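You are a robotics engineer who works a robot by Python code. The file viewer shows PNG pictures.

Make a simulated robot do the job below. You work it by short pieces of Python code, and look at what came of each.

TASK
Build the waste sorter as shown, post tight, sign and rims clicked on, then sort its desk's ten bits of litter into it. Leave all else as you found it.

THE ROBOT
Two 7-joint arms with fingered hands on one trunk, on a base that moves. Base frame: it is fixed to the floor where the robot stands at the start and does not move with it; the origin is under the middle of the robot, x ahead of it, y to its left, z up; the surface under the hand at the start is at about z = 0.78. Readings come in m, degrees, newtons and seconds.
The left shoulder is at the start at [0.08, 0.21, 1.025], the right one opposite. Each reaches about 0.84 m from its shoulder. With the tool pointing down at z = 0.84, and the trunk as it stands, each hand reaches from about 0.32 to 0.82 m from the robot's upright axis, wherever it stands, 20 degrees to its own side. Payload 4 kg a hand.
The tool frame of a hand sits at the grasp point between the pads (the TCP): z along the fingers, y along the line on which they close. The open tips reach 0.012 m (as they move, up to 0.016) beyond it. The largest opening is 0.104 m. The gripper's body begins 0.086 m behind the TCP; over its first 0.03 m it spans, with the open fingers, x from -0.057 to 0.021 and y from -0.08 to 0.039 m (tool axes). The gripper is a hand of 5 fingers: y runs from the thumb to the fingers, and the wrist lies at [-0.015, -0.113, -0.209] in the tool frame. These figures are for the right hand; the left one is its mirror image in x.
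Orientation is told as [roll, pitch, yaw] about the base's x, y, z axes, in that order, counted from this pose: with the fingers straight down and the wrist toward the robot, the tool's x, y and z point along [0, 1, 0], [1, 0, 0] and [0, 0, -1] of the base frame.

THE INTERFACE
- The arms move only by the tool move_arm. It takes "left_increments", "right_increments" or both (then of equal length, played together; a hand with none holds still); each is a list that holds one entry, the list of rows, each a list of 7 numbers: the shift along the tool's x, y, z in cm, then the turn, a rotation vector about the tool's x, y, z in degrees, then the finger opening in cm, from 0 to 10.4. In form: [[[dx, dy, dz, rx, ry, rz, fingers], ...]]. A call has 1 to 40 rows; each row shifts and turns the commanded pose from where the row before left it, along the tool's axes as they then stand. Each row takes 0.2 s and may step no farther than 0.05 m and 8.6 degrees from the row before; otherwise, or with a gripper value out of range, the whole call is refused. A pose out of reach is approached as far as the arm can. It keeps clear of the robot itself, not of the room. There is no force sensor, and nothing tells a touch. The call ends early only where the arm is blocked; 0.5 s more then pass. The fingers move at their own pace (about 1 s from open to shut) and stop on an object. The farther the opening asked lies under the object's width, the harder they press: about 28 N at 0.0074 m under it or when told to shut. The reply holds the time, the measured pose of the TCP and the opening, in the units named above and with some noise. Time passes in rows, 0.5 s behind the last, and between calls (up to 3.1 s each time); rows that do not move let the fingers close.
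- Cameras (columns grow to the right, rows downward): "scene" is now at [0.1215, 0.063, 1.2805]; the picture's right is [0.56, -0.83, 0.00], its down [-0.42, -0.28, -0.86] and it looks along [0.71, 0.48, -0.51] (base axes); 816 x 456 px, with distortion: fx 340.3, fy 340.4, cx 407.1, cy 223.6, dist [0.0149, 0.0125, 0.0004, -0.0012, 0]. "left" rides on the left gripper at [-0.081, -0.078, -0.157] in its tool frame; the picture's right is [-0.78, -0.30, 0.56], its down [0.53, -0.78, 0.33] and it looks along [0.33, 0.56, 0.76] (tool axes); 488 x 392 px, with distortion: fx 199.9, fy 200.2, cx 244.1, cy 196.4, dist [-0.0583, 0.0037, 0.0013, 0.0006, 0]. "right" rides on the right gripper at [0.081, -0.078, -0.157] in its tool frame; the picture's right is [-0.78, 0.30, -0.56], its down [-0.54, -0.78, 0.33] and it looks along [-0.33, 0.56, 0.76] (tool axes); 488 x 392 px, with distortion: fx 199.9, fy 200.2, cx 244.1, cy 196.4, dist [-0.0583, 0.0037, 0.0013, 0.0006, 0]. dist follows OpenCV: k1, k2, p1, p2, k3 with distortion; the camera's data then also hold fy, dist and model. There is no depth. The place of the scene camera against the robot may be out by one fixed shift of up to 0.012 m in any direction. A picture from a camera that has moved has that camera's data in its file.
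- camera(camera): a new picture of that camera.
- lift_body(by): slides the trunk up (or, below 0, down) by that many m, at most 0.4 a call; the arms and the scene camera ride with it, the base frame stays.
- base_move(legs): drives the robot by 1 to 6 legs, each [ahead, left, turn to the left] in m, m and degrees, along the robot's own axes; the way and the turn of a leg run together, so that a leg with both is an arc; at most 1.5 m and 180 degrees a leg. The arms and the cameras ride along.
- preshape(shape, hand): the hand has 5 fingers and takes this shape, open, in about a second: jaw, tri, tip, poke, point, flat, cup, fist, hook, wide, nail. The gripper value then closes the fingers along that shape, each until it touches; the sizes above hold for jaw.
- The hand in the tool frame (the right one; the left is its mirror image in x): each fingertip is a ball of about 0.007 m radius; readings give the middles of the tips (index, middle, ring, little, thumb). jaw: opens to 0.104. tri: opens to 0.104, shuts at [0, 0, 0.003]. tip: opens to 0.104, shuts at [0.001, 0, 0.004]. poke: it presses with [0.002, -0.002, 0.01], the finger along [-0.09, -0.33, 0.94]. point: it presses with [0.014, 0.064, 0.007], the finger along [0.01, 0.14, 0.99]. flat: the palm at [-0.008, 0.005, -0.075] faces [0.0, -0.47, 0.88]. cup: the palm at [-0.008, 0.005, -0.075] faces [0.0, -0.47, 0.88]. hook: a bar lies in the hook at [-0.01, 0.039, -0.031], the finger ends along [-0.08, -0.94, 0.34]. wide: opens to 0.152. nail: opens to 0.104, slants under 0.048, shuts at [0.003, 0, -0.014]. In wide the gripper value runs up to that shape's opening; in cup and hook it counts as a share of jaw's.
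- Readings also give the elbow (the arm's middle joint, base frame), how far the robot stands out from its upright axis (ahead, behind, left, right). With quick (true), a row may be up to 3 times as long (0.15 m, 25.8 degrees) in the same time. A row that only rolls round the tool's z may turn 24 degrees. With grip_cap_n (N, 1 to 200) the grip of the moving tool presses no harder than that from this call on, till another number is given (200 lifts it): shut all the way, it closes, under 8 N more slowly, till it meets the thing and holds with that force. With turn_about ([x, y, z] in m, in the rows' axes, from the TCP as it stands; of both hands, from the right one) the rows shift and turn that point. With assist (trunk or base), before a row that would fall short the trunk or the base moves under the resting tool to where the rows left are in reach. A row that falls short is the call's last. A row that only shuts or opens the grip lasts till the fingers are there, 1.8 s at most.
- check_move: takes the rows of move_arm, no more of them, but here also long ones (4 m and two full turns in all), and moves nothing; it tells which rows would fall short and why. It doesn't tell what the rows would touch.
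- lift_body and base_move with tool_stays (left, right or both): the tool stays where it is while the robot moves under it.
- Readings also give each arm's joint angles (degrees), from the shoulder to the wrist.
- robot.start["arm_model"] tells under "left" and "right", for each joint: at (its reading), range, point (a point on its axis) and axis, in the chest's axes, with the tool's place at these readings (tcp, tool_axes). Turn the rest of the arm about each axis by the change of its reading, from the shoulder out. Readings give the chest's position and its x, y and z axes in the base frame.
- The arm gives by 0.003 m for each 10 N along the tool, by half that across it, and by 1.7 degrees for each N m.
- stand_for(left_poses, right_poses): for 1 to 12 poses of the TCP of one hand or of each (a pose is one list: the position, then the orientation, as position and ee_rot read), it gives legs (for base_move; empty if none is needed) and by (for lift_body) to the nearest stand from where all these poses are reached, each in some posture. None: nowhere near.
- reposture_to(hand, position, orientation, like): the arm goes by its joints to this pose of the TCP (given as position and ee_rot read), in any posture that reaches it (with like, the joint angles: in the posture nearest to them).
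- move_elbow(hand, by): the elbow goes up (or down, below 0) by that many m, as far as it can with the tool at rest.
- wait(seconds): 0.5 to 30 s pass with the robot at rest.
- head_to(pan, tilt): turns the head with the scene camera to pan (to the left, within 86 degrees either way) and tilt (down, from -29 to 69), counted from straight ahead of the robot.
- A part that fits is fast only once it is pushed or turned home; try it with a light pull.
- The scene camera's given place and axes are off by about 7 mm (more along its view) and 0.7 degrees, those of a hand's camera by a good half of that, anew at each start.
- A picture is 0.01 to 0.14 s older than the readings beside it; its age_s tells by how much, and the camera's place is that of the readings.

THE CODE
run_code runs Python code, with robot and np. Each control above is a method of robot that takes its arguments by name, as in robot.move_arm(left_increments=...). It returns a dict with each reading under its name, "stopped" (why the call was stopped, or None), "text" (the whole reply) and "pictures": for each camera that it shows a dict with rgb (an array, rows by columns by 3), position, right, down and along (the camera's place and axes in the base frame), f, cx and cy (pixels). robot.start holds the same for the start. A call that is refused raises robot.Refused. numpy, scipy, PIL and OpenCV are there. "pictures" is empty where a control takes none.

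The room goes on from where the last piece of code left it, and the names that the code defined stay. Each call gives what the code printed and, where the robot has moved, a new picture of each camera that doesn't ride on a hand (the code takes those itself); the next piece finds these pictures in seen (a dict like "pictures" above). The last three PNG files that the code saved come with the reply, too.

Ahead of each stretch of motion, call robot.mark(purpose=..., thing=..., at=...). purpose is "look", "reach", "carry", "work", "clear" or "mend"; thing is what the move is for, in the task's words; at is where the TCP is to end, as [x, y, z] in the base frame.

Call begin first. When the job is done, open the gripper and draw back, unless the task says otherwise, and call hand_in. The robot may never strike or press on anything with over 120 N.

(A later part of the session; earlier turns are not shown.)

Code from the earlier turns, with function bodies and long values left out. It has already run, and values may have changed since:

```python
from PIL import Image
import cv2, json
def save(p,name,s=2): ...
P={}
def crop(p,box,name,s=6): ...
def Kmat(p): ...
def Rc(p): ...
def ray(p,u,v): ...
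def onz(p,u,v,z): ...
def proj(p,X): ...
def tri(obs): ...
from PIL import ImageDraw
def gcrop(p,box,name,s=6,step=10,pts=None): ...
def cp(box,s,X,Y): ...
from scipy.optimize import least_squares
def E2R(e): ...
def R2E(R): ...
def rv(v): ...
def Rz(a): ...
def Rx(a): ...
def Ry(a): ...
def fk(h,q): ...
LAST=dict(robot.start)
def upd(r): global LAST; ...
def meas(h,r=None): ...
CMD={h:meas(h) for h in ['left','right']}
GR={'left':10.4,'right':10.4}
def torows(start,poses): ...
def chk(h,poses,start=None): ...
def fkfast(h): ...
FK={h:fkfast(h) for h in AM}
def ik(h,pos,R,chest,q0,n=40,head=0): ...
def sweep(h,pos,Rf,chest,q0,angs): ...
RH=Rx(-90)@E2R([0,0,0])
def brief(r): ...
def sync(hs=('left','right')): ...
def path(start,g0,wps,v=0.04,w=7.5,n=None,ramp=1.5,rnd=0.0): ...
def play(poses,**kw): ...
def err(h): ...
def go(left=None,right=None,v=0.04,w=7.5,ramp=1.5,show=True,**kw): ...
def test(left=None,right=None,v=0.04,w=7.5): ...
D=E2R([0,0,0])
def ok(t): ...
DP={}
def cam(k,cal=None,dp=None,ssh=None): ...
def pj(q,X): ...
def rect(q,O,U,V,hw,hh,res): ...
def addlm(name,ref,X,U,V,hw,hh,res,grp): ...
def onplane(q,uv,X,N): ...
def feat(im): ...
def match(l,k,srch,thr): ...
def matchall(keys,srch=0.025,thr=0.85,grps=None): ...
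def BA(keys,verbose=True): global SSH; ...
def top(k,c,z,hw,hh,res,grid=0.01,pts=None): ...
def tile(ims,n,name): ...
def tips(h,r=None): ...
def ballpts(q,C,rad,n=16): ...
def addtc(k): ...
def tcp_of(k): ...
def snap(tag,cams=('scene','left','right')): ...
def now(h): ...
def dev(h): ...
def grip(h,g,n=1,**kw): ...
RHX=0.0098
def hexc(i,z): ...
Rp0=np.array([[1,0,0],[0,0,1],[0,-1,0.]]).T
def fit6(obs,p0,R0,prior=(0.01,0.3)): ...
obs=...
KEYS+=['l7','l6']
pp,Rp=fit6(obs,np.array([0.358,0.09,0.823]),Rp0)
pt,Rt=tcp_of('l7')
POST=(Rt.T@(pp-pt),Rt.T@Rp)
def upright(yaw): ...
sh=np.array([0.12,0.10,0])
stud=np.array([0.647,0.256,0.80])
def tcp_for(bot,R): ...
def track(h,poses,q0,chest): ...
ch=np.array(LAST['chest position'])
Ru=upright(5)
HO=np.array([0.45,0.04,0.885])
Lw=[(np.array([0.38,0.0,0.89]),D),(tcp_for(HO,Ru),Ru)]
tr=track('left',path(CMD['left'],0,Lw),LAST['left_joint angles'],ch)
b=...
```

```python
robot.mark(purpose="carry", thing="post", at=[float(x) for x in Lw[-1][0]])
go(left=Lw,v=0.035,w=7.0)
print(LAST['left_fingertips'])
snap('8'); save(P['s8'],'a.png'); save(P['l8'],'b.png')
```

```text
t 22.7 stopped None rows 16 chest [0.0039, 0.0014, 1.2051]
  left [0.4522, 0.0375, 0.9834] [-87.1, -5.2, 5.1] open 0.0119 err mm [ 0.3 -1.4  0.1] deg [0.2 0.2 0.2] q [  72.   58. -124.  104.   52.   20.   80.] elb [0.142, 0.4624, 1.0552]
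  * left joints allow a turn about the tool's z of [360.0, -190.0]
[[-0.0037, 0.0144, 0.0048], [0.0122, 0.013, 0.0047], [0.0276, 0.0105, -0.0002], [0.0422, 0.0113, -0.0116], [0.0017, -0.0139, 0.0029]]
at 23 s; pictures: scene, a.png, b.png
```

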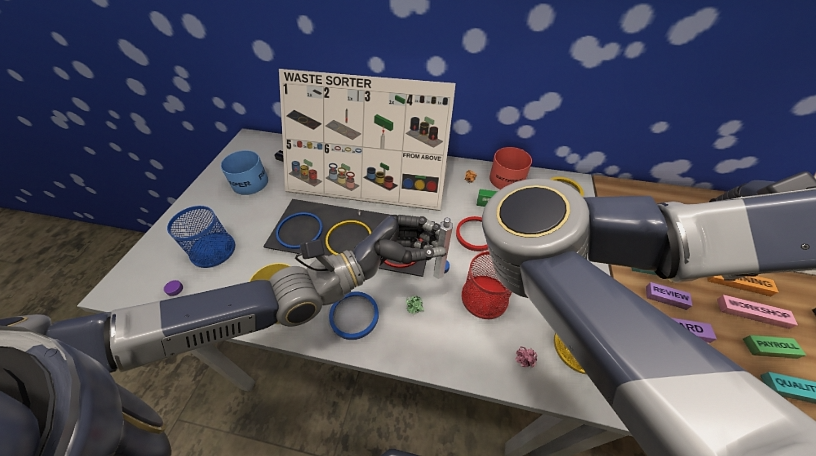

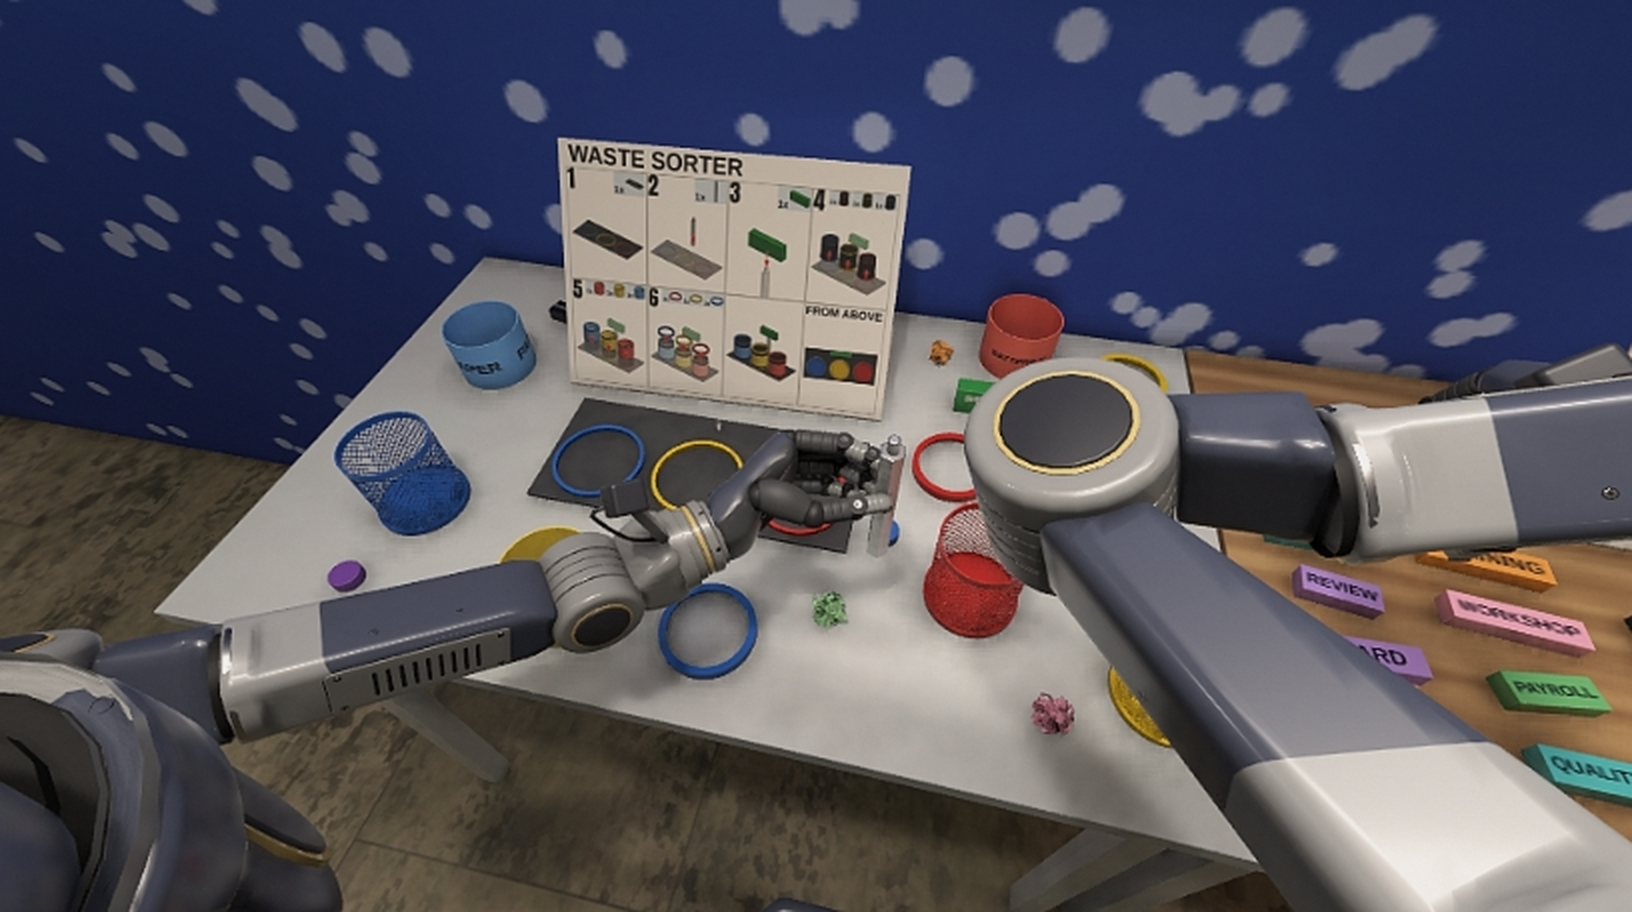

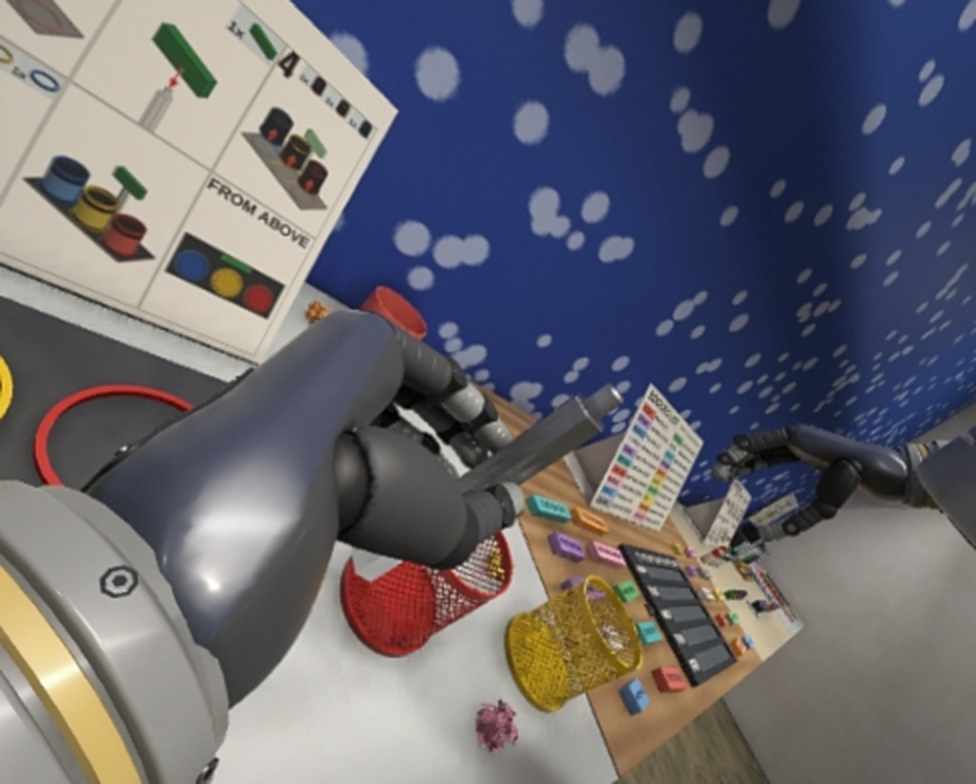

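```python
def rel(h): 
    b=LAST['robot x, y, heading'];return b
def carrycmd(fn):
    """run a base/trunk move and carry the commanded poses along"""
    b0=np.array(LAST['robot x, y, heading']);z0=LAST['chest position'][2]
    r=upd(fn());b1=np.array(r['robot x, y, heading']);dz=r['chest position'][2]-z0;Rr=Rz(b1[2]-b0[2])
    for h in CMD:
        p,R=CMD[h];CMD[h]=(Rr@(p-[b0[0],b0[1],0])+[b1[0],b1[1],dz],Rr@R)
    brief(r);return r
robot.mark(purpose="carry", thing="post", at=[0.577,0.218,0.983])
carrycmd(lambda:robot.base_move(legs=[[0.125,0.18,0]]))
print(dev('left'),dev('right'))
snap('9'); save(P['s9'],'a.png'); save(P['r9'],'b.png')
```

```text
t 24.9 stopped None | base [0.1221, 0.1818, -0.4] chest z 1.206
  left [0.5794, 0.2177, 0.9834] [-87.0, -5.3, 4.9] open 0.0115 jaw q [72.5, 57.7, -123.9, 104.2, 51.8, 19.9, 80.2] elb [0.2691, 0.6443, 1.0558]
  right [0.5954, -0.1497, 1.0523] [-0.1, -0.1, -0.1] open 0.0594 jaw q [-26.0, 83.1, 72.2, 110.2, -51.7, -101.1, -72.9] elb [0.4634, 0.1167, 1.1619]
(array([ 3.4,  3.3, -1. ]), array([0.17, 0.02, 0.48])) (array([ 1.7,  4.5, -1.9]), array([-0.13,  0.14,  0.2 ]))
at 25 s; pictures: scene, a.png, b.png
```

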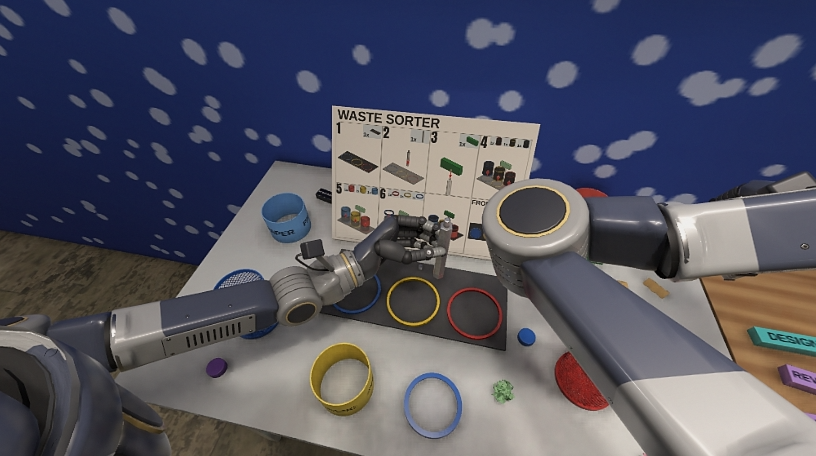

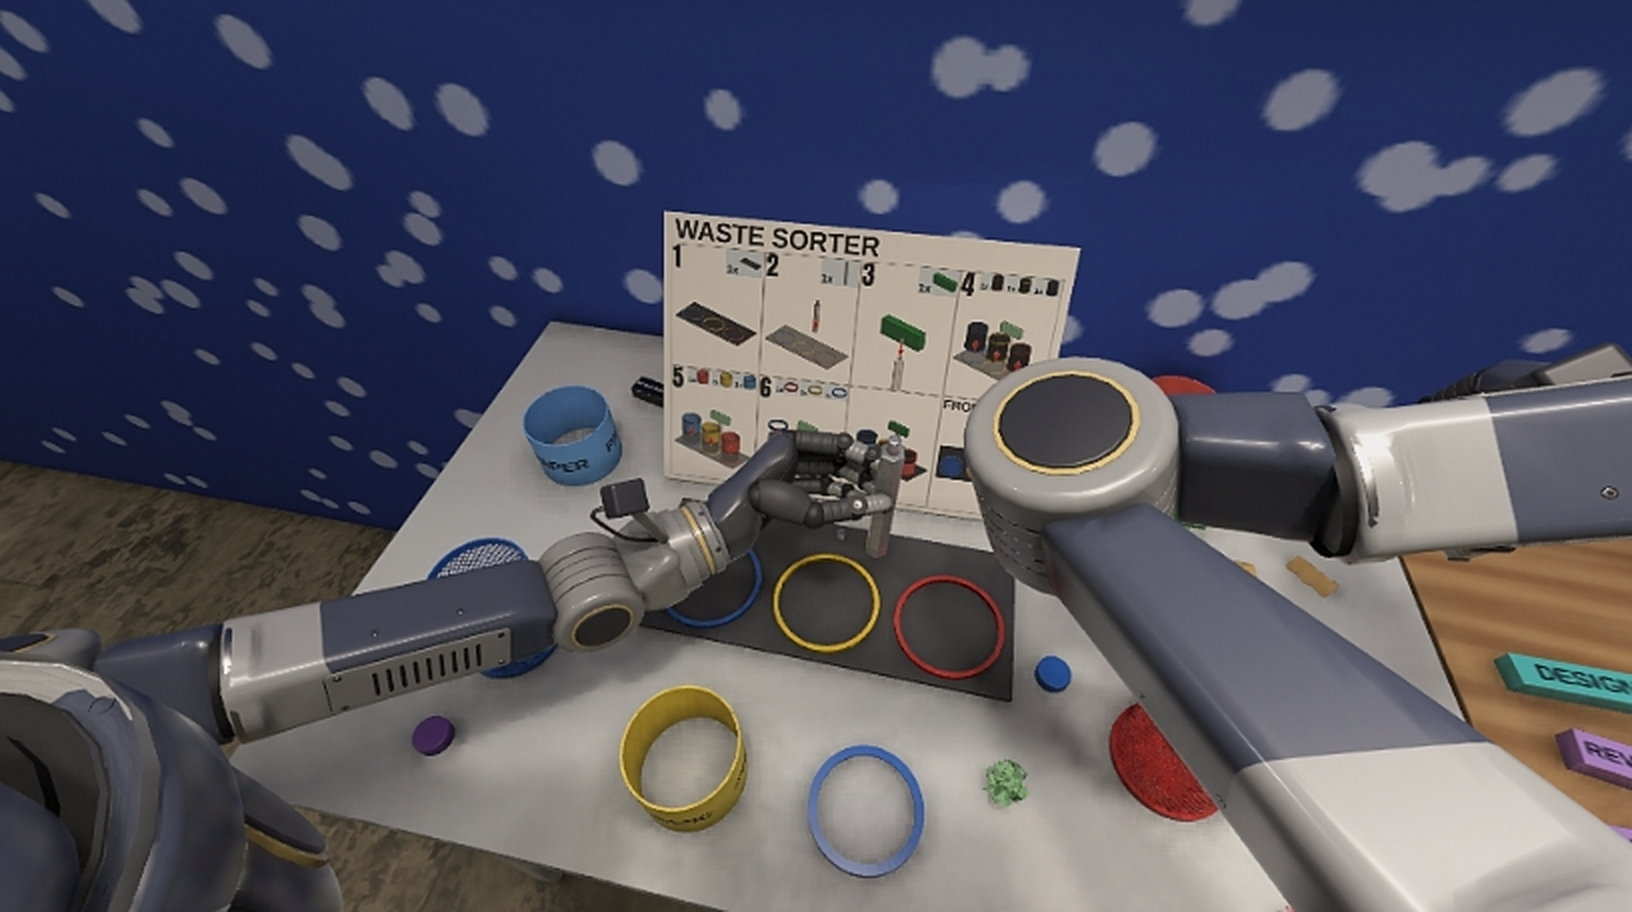

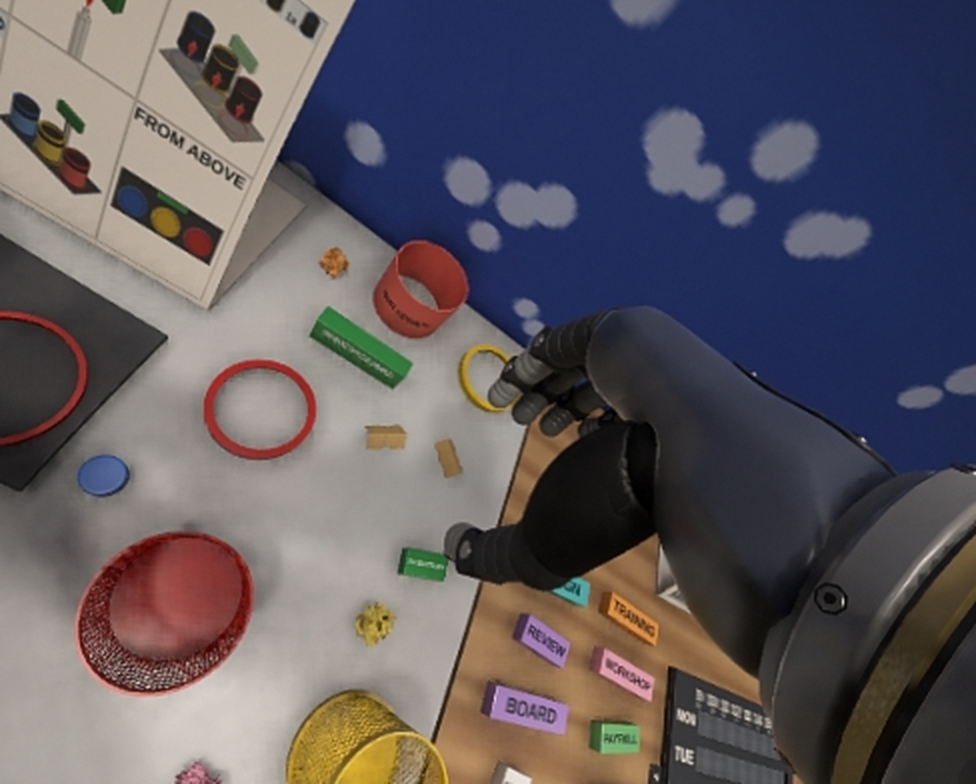

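```python
CMD['left']=now('left');CMD['right']=now('right')
new=['l8','s8','s9','r9','l9'];matchall(new,0.02,0.85);KEYS+=new;BA(KEYS)
for k in new: print(k,(DP[k][:3]*1000).round(1),np.degrees(DP[k][3:]).round(2))
ch=np.array(LAST['chest position']);q0=np.array(LAST['right_joint angles'])
q1,e,pts=ik('right',[0.56,0.04,1.09],E2R([0,0,40]),ch,[40,70,-71,100,48,-83,40],100);print(q1,e,pts[3])
for s in np.linspace(0,1,9):
    p,R,pts,_=FK['right'](q0+(q1-q0)*s);print(p+ch,R[:,2].round(2),pts[3]+ch,pts[5]+ch)
def postpts(pp,Rp):
    X=[hexc(i,z) for i in range(6) for z in np.linspace(0,.15,11)]+[[.005*np.cos(t),.005*np.sin(t),.162] for t in np.linspace(0,6.28,12)]
    return pp+np.array(X)@Rp.T
pt,Rt=tcp_of('l9');pp,Rp=pt+Rt@POST[0],Rt@POST[1];print(pp,Rp)
gcrop(cam('l9'),(165,175,325,305),'a.png',9,pts=pj(cam('l9'),postpts(pp,Rp)))
gcrop(cam('s9'),(410,205,470,290),'b.png',14,pts=pj(cam('s9'),postpts(pp,Rp)))
```

```text
l8 12; s8 29; s9 26; r9 7; l9 17; 
s [-1.3 -0.  -0.6] [ 0.17 -0.41  0.09] sd [1.1 1.8 1.5]
l [-2.   0.1  7.4] [-0.16 -0.2  -0.08] sd [0.9 1.4 1.2]
r [-3.5  1.3  3. ] [-0.32  0.12 -0.44] sd [0.9 1.6 1.3]
ssh [-3.6 -4.9  1.2]
{'s0': 0.05, 's1': 0.07, 's2': 0.03, 's3': 0.03, 'l0': 0.06, 'l2': 0.04, 'l3': 0.04, 'r0': 0.08, 'r2': 0.08, 'r3': 0.19, 'l4': 0.05, 's4': 0.04, 'l7': 0.06, 'l6': 0.07, 'l8': 0.09, 's8': 0.03, 's9': 0.05, 'r9': 0.12, 'l9': 0.09}
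seatB [0.5645 0.3822 0.7938] [2.  0.7 1. ] 9
seatY [0.5648 0.2572 0.7936] [2.  0.6 0.8] 9
seatR [0.5655 0.1334 0.7937] [2.  0.6 0.8] 7
cFL [0.662  0.4469 0.7863] [2.1 0.8 1. ] 10
cNL [0.508  0.4462 0.7847] [2.  0.8 1.2] 10
cNR [0.5106 0.07   0.784 ] [1.9 0.6 0.7] 10
cFR [0.6668 0.0702 0.7853] [2.  0.6 0.6] 13
l8 [0.5 0.6 0.4] [-0.02 -0.07  0.06]
s8 [ 0.1 -0.1 -0.1] [ 0.   -0.01  0.01]
s9 [-0.1  0.3  0.1] [ 0.01  0.02 -0.02]
r9 [ 0.5  0.1 -0.5] [-0.01 -0.    0.01]
l9 [ 0.1 -0.8 -0.4] [ 0.09  0.07 -0.07]
[ 51.6541  76.7394 -57.1677 114.4997  79.3492 -89.8334  15.5327] 5.117946911889452e-07 [ 0.3742 -0.2651  1.1262]
[ 0.5956 -0.1485  1.0535] [ 0.01  0.   -1.  ] [0.4664 0.1196 1.1644] [ 0.4807 -0.1645  1.2619]
[ 0.6334 -0.2068  1.1722] [ 0.36 -0.15 -0.92] [0.487  0.0712 1.1552] [ 0.4511 -0.1759  1.3228]
[ 0.6421 -0.2194  1.2922] [ 0.62 -0.28 -0.73] [0.4988 0.0188 1.1469] [ 0.4238 -0.166   1.372 ]
[ 0.6399 -0.1823  1.3817] [ 0.78 -0.32 -0.53] [ 0.5009 -0.0357  1.1398] [ 0.4063 -0.1401  1.4054]
[ 0.6414 -0.1123  1.4161] [ 0.86 -0.27 -0.43] [ 0.4929 -0.09    1.1341] [ 0.403  -0.1064  1.4206]
[ 0.648  -0.0378  1.3866] [ 0.86 -0.16 -0.49] [ 0.4753 -0.1419  1.13  ] [ 0.4141 -0.0735  1.4163]
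[0.6469 0.016  1.3037] [ 0.73 -0.08 -0.68] [ 0.4487 -0.1896  1.1274] [ 0.4357 -0.0494  1.3931]
[0.6206 0.0394 1.1939] [ 0.44 -0.04 -0.9 ] [ 0.4144 -0.231   1.1262] [ 0.4613 -0.0392  1.353 ]
[0.56 0.04 1.09] [ 0.  0. -1.] [ 0.3742 -0.2651  1.1262] [ 0.4828 -0.0444  1.2992]
[0.5782 0.2213 0.8849] [[ 0.9892 -0.1464  0.0004]
 [ 0.1464  0.9892 -0.0035]
 [ 0.0002  0.0035  1.    ]]
at 25 s; pictures: a.png, b.png
```

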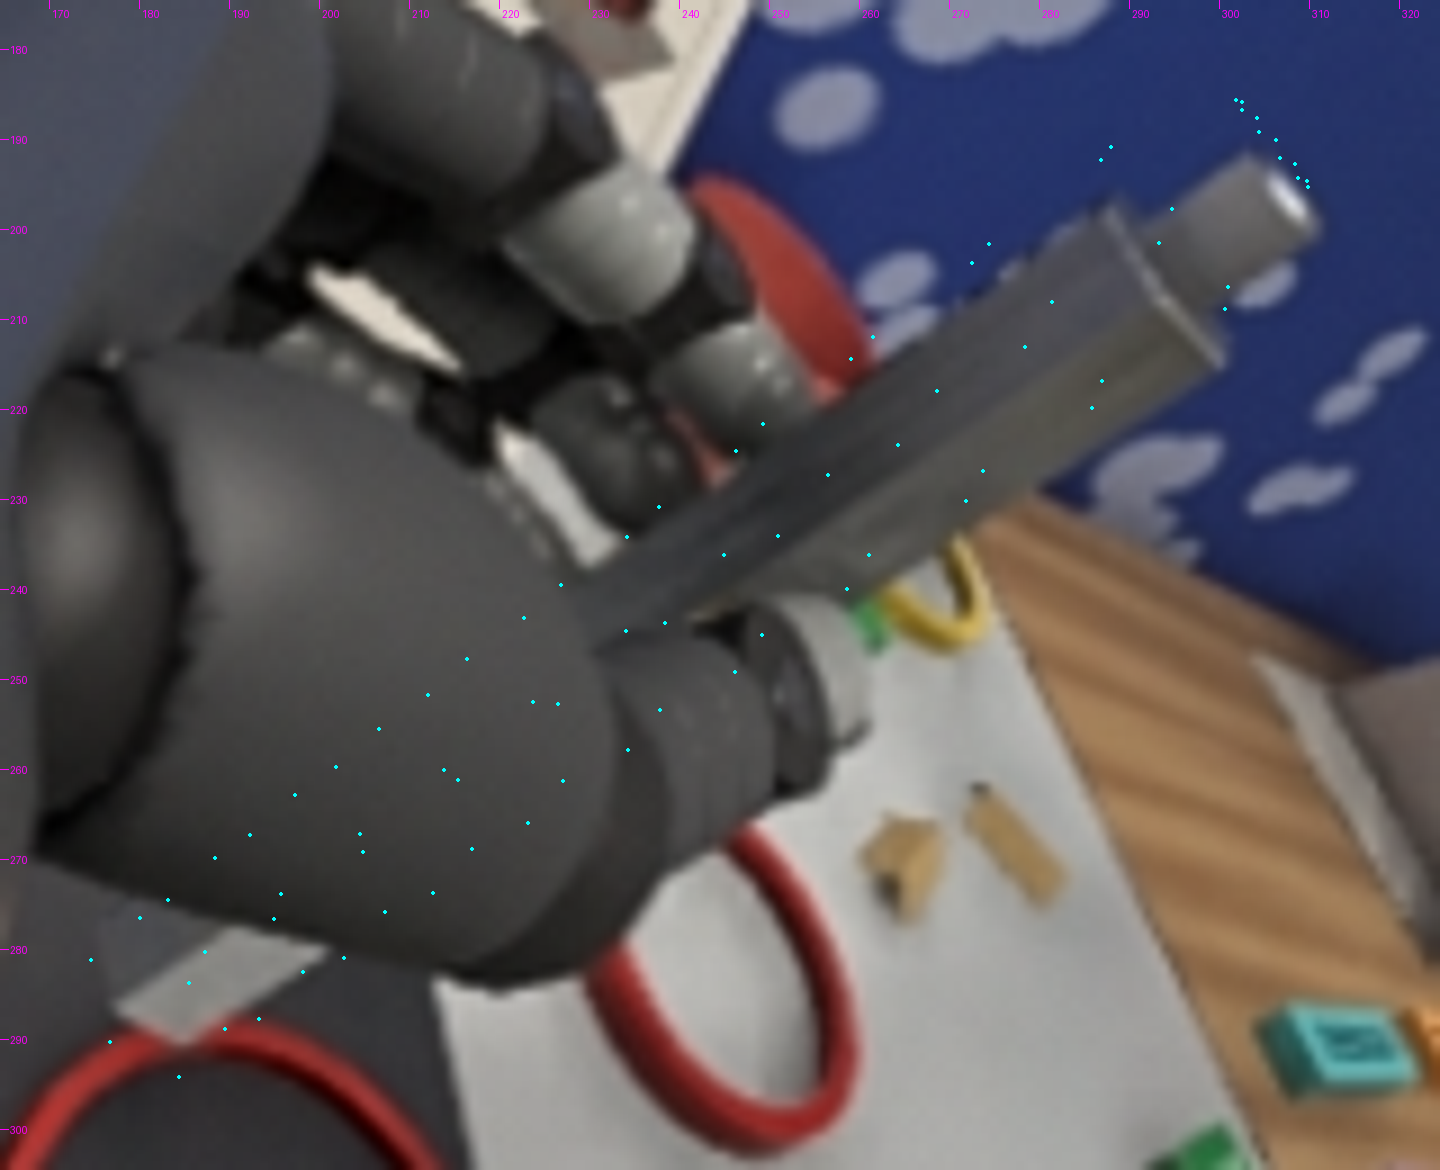

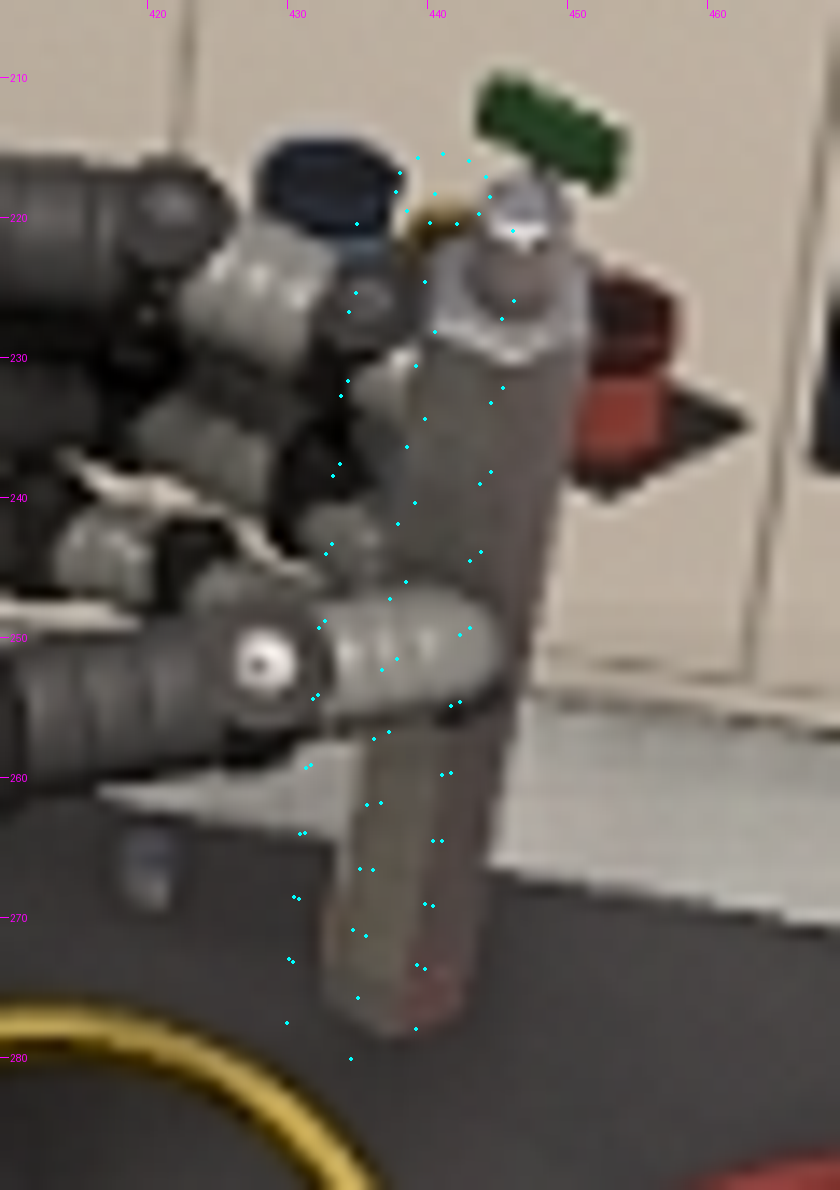

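```python
robot.mark(purpose="reach", thing="post", at=[0.578,0.215,1.03])
try:
    r=robot.reposture_to(hand='right',position=[0.56,0.04,1.09],orientation=[0,0,40],like=[float(x) for x in q1]);brief(r)
    CMD['right']=(np.array([0.56,0.04,1.09]),E2R([0,0,40]));print(dev('right'))
    r=robot.preshape(shape='tri',hand='right');brief(r);print(r['right_fingertips']);GR['right']=r['right_opening']*100
    snap('10');save(P['r10'],'a.png');save(P['l10'],'b.png')
except robot.Refused as e: print('refused',e)
```

```text
t 29.7 stopped None | base [0.122, 0.1818, -0.4] chest z 1.2053
  left [0.5783, 0.2166, 0.9844] [-86.9, -5.3, 4.9] open 0.0116 jaw q [72.5, 57.7, -123.9, 104.1, 51.8, 20.0, 80.1] elb [0.2691, 0.6443, 1.0558]
  right [0.5603, 0.0399, 1.0897] [-0.3, 0.2, 40.2] open 0.0591 jaw q [52.2, 78.7, -58.4, 114.4, 80.7, -88.0, 15.9] elb [0.3704, -0.2702, 1.139]
(array([-0.3, -0.2,  1.7]), array([-0.25,  0.02,  0.24]))
t 30.6 stopped None | base [0.122, 0.1818, -0.4] chest z 1.2053
  left [0.5782, 0.2166, 0.9844] [-86.9, -5.3, 4.9] open 0.0116 jaw q [72.5, 57.7, -123.9, 104.1, 51.8, 20.0, 80.1] elb [0.2691, 0.6443, 1.0558]
  right [0.5603, 0.0398, 1.0897] [-0.3, 0.1, 40.2] open 0.0974 tri q [52.2, 78.7, -58.4, 114.5, 80.6, -88.0, 15.9] elb [0.3704, -0.2702, 1.139]
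[[0.009, 0.0577, 0.0027], [-0.0085, 0.0601, 0.004], [-0.0253, -0.0069, -0.0513], [-0.0363, -0.0088, -0.0587], [0.0003, -0.0589, 0.0015]]
at 32 s; pictures: scene, a.png, b.png
```

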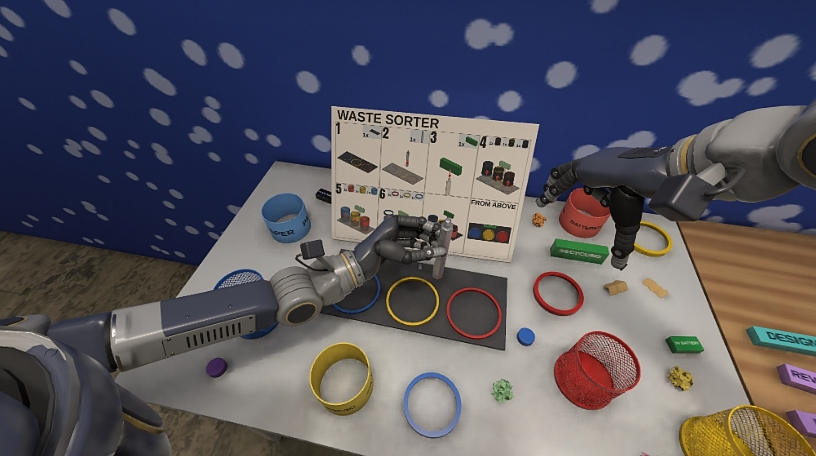

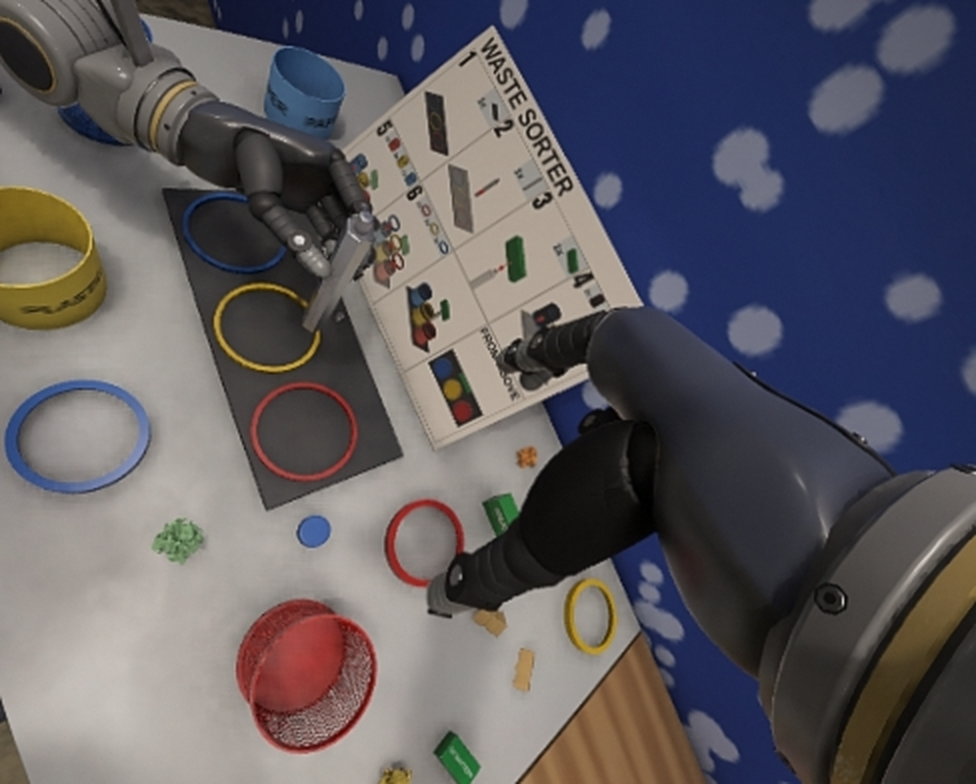

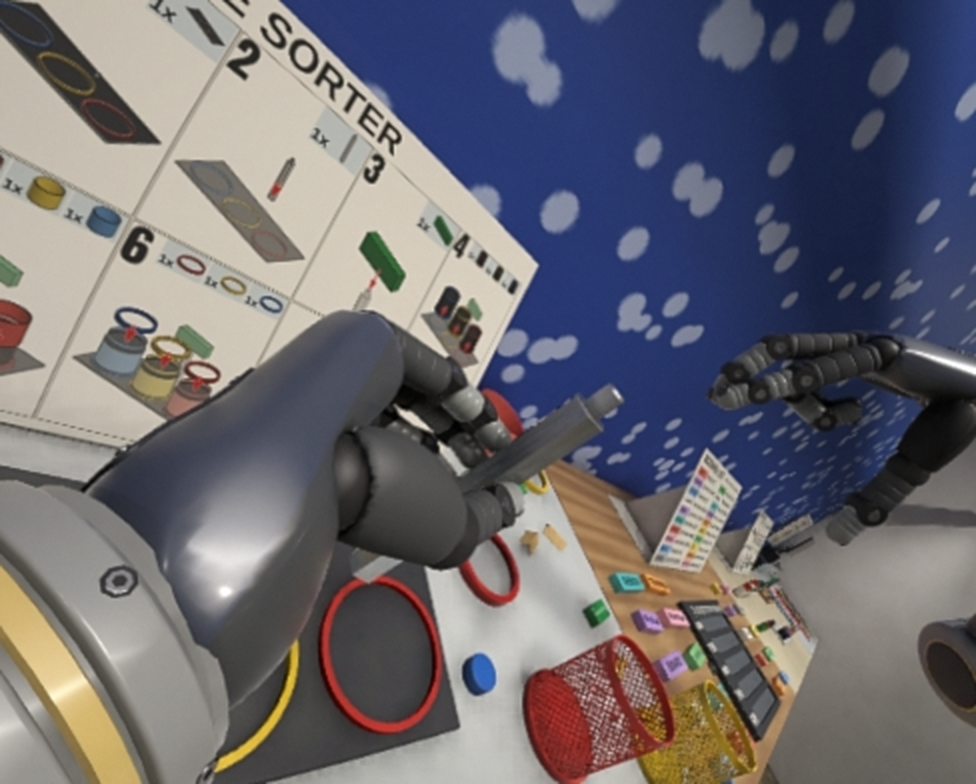

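```python
new=['s10','r10','l10'];matchall(new,0.015,0.85);KEYS+=new;BA(KEYS)
b=(165,175);b2=(410,205)
obs=[('l9',hexc(1,.15),cp(b,9,1107,212)),('l9',hexc(2,.15),cp(b,9,1160,298)),('l9',hexc(3,.15),cp(b,9,1224,362)),
     ('l9',hexc(2,0),cp(b,9,113,1008)),('l9',hexc(3,0),cp(b,9,182,1046)),('l9',np.array([0,0,.162]),cp(b,9,1288,193)),
     ('s9',np.array([0,0,.162]),cp(b2,14,526,208)),('s9',hexc(3,.15),cp(b2,14,515,362)),('s9',hexc(3,0),cp(b2,14,395,1040))]
pp,Rp=fit6(obs,pp,Rp);print(pp,Rp)
gcrop(cam('l10'),(165,175,325,305),'a.png',9,pts=pj(cam('l10'),postpts(pp,Rp)))
gcrop(cam('s10'),(410,205,470,290),'b.png',14,pts=pj(cam('s10'),postpts(pp,Rp)))
gcrop(cam('r10'),(135,95,205,180),'c.png',14,pts=pj(cam('r10'),postpts(pp,Rp)))
```

```text
s10 28; r10 21; l10 17; 
s [-1.2 -0.4 -0.7] [ 0.15 -0.44  0.11] sd [1.1 1.7 1.5]
l [-1.8  0.6  7.4] [-0.15 -0.25 -0.06] sd [0.6 0.9 0.8]
r [-3.4  1.7  3.3] [-0.3   0.06 -0.42] sd [0.7 1.  0.8]
ssh [-4.1 -5.1  1.2]
{'s0': 0.06, 's1': 0.07, 's2': 0.03, 's3': 0.05, 'l0': 0.06, 'l2': 0.05, 'l3': 0.06, 'r0': 0.08, 'r2': 0.07, 'r3': 0.2, 'l4': 0.05, 's4': 0.04, 'l7': 0.06, 'l6': 0.07, 'l8': 0.07, 's8': 0.04, 's9': 0.05, 'r9': 0.14, 'l9': 0.09, 's10': 0.04, 'r10': 0.11, 'l10': 0.09}
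seatB [0.5639 0.3824 0.7943] [1.3 0.6 0.9] 9
seatY [0.5643 0.2574 0.7938] [1.2 0.5 0.7] 11
seatR [0.5651 0.1336 0.7938] [1.2 0.5 0.7] 9
cFL [0.6615 0.447  0.7868] [1.4 0.7 1. ] 10
cNL [0.5074 0.446  0.7856] [1.2 0.7 0.9] 12
cNR [0.5101 0.0702 0.7843] [1.1 0.5 0.6] 13
cFR [0.6663 0.0705 0.7854] [1.2 0.5 0.5] 15
res px [ 0.6 -0.2  0.6 -0.4  0.  -0.6  0.4  0.1 -0.  -0.3 -1.3  0.7 -0.1  1.1 -0.1  0.1 -0.5  0.1] sd mm [0.3 0.5 0.2]
[0.5836 0.2173 0.8816] [[ 0.9866 -0.1596 -0.0328]
 [ 0.1585  0.9868 -0.0339]
 [ 0.0377  0.0283  0.9989]]
at 32 s; pictures: a.png, b.png, c.png
```

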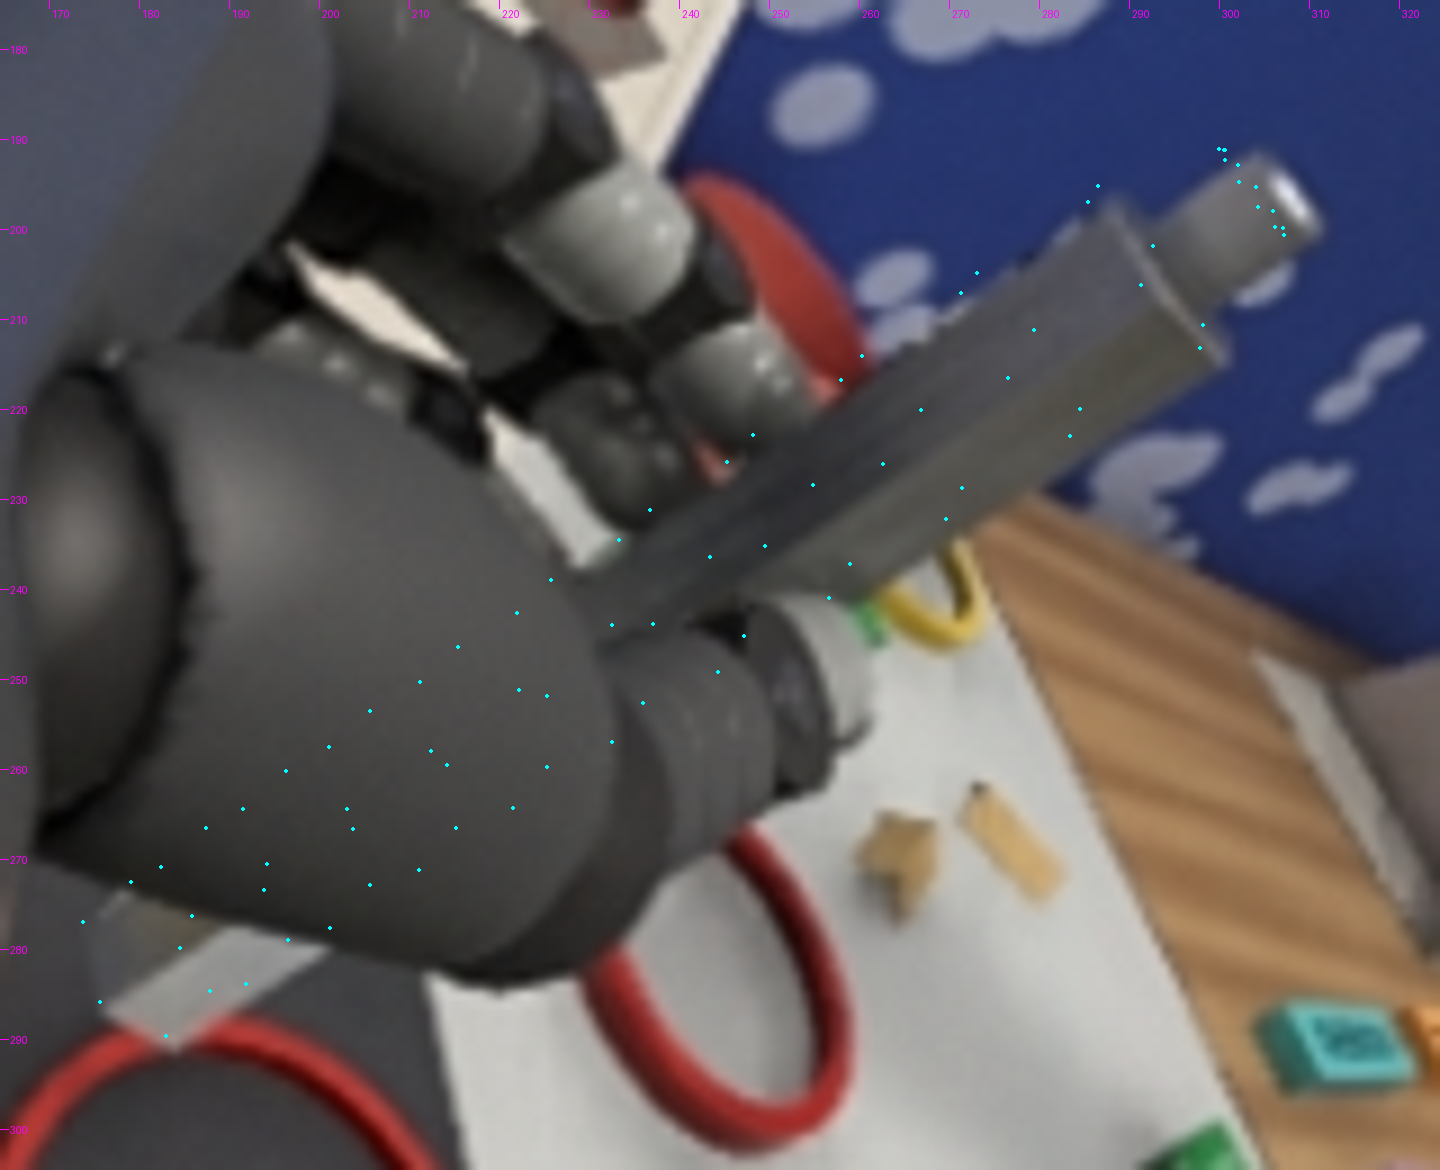

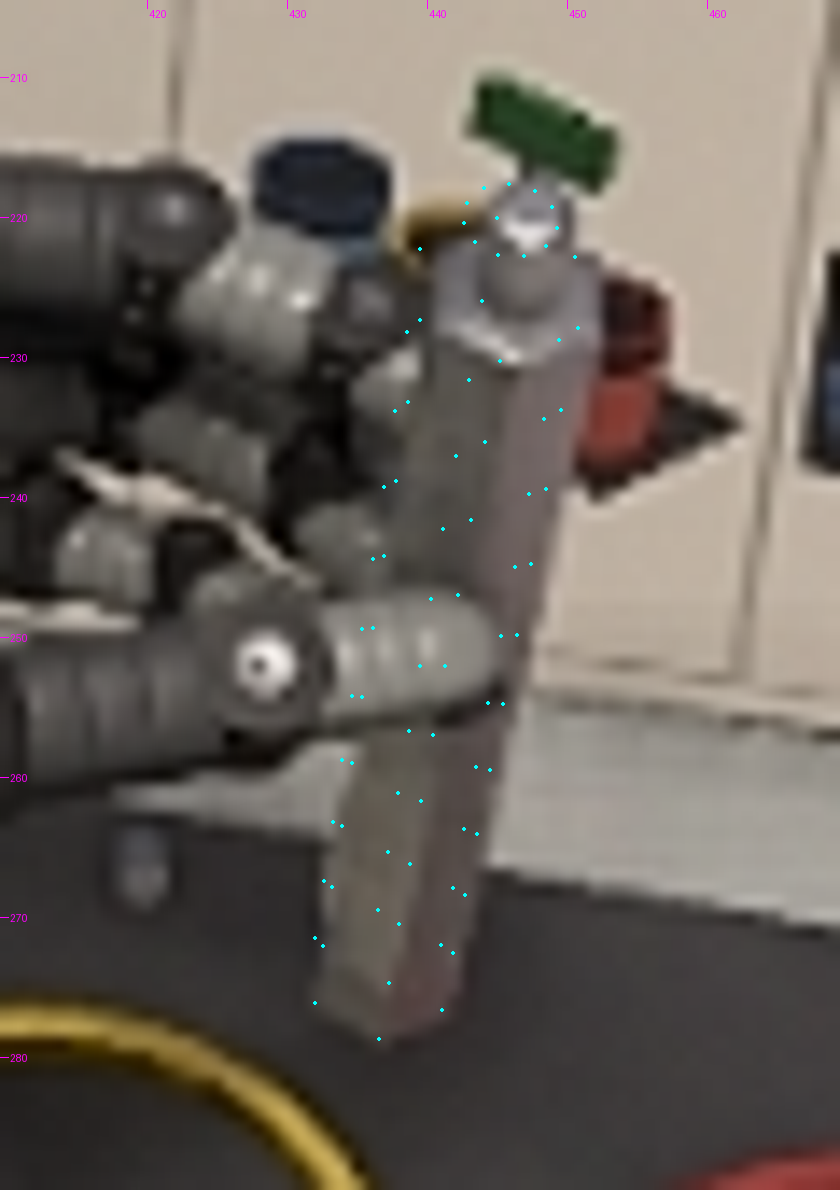

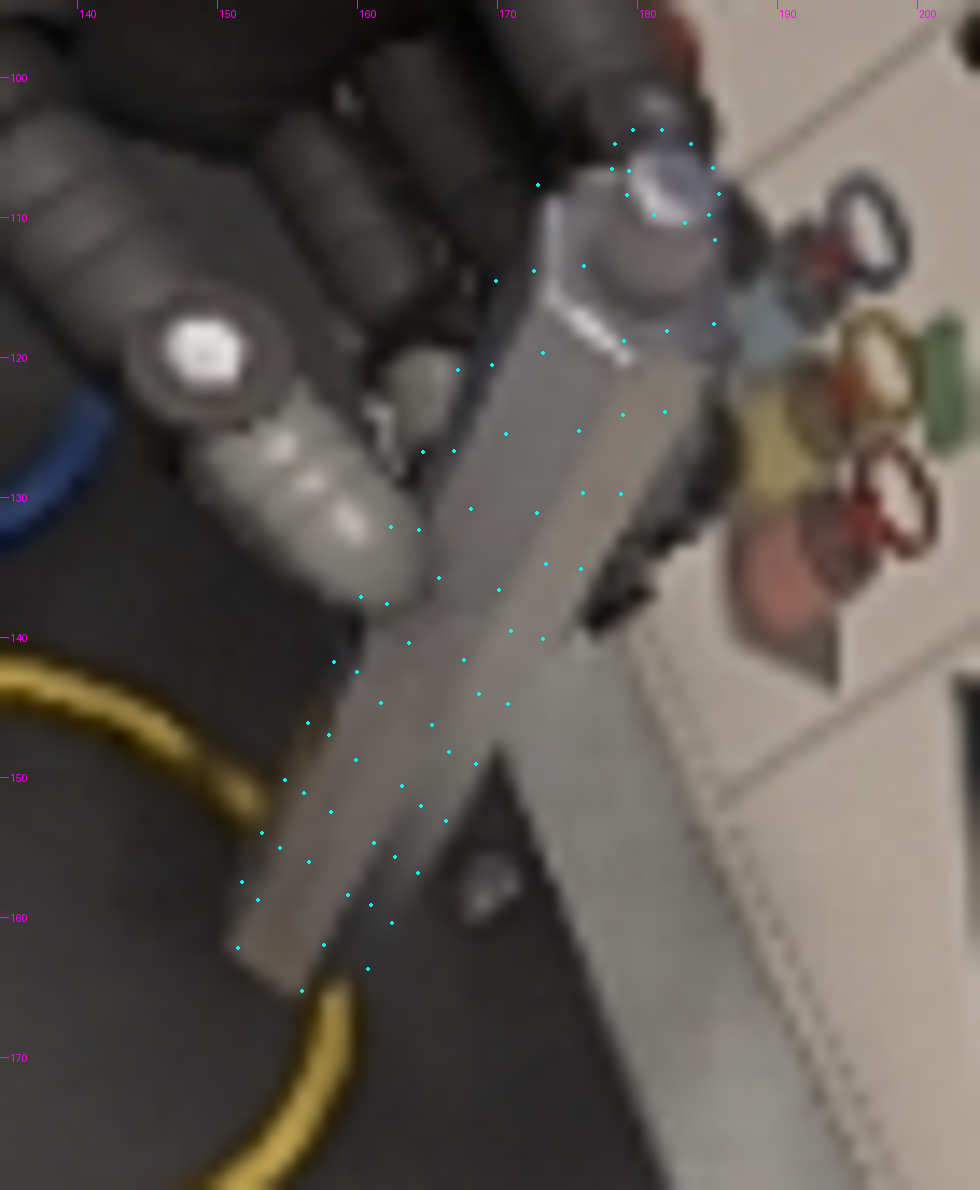

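```python
b3=(135,95);PIN=np.array([0,0,.162])
obs=[('l10',hexc(1,.15),cp(b,9,1110,212)),('l10',hexc(2,.15),cp(b,9,1163,298)),('l10',hexc(3,.15),cp(b,9,1227,362)),
     ('l10',hexc(2,0),cp(b,9,105,1012)),('l10',hexc(3,0),cp(b,9,175,1052)),('l10',PIN,cp(b,9,1291,192)),
     ('s10',PIN,cp(b2,14,532,211)),('s10',hexc(3,.15),cp(b2,14,515,362)),('s10',hexc(2,.15),cp(b2,14,438,318)),('s10',hexc(4,.15),cp(b2,14,598,335)),('s10',hexc(3,0),cp(b2,14,385,1045)),('s10',hexc(2,0),cp(b2,14,318,1005)),
     ('r10',PIN,cp(b3,14,672,184)),('r10',hexc(2,.15),cp(b3,14,550,200)),('r10',hexc(3,.15),cp(b3,14,550,298)),('r10',hexc(4,.15),cp(b3,14,628,360)),('r10',hexc(3,0),cp(b3,14,225,950)),('r10',hexc(4,0),cp(b3,14,290,993))]
pp,Rp=fit6(obs,pp,Rp);print(pp,Rp,pp+Rp@PIN)
def studpts(c,h=0.012,r=0.004):
    return np.array([[c[0]+r*np.cos(t),c[1]+r*np.sin(t),c[2]+z] for z in (0,h) for t in np.linspace(0,6.28,10,endpoint=False)])
def zoom(k,X,half=12,s=16,pts=None):
    q=cam(k);u,v=pj(q,X)[0];box=(int(u)-half,int(v)-half,int(u)+half,int(v)+half)
    im=Image.fromarray(q['rgb']).crop(box).resize((2*half*s,2*half*s),Image.BICUBIC);d=ImageDraw.Draw(im)
    if pts is not None:
        for a,c in pj(q,pts):
            A=(a-box[0]+.5)*s;C=(c-box[1]+.5)*s;d.ellipse([A-1,C-1,A+1,C+1],fill=(0,255,255))
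    d.text((2,2),'%s %d,%d'%(k,box[0],box[1]),fill=(255,0,255));return np.array(im)
STUD=np.array([0.6465,0.2578,0.786])
tile([zoom(k,STUD+[0,0,.006],10,18,studpts(STUD)) for k in ['s0','s3','s10','l0','l2','r0','r2','r10']],4,'a.png')
```

```text
res px [ 0.5 -0.3  0.6 -0.6 -0.2 -0.7  0.6  0.1  0.1 -0.5 -1.5  0.8  0.2  0.8  0.6  0.1  0.4  0.3  0.2 -0.2 -0.4  0.2 -0.2  0.4  0.1  0.6 -0.5 -0.1 -0.8 -0.8  0.1
 -0.2  0.  -0.2 -0.  -0.1] sd mm [0.3 0.3 0.1]
[0.5817 0.217  0.8827] [[ 0.9869 -0.1594 -0.0252]
 [ 0.1581  0.9862 -0.0486]
 [ 0.0326  0.044   0.9985]] [0.5776 0.2091 1.0444]
at 32 s; pictures: a.png
```

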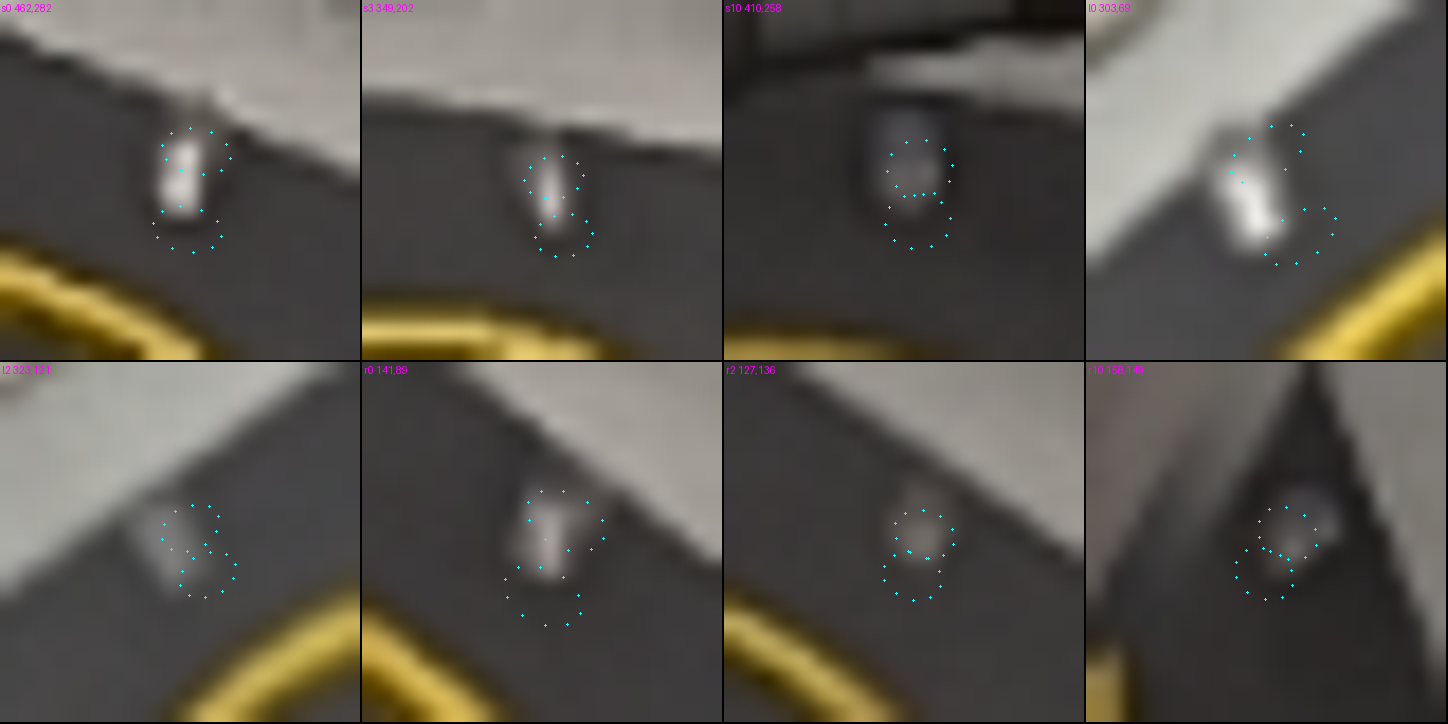

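```python
def zp(k,X,half,s,x,y):
    u,v=pj(cam(k),X)[0];return (cam(k),int(u)-half+x/s-.5,int(v)-half+y/s-.5)
C0=STUD+[0,0,.006]
tops={'s0':(190,122),'s3':(547-362,148),'s10':(908-724,138),'l0':(1236-1086,152),'l2':(163,525-362),'r0':(563-362,492-362),'r2':(923-724,506-362),'r10':(1305-1086,516-362)}
bots={'s0':(180,198),'s3':(554-362,207),'s10':(908-724,184),'l0':(1262-1086,226),'l2':(182,575-362),'r0':(541-362,558-362),'r2':(916-724,543-362),'r10':(1283-1086,553-362)}
for d in (tops,bots):
    X,e=tri([zp(k,C0,10,18,*v) for k,v in d.items()]);print(X,np.round(np.array(e)*1000,1))
```

```text
[0.6499 0.2601 0.7985] [0.4 1.  0.2 0.4 0.4 0.6 0.3 0.4]
[0.6501 0.2603 0.7871] [0.3 0.3 0.8 0.4 1.4 0.3 0.8 0.4]
at 32 s; pictures: none, as the robot has not moved
```

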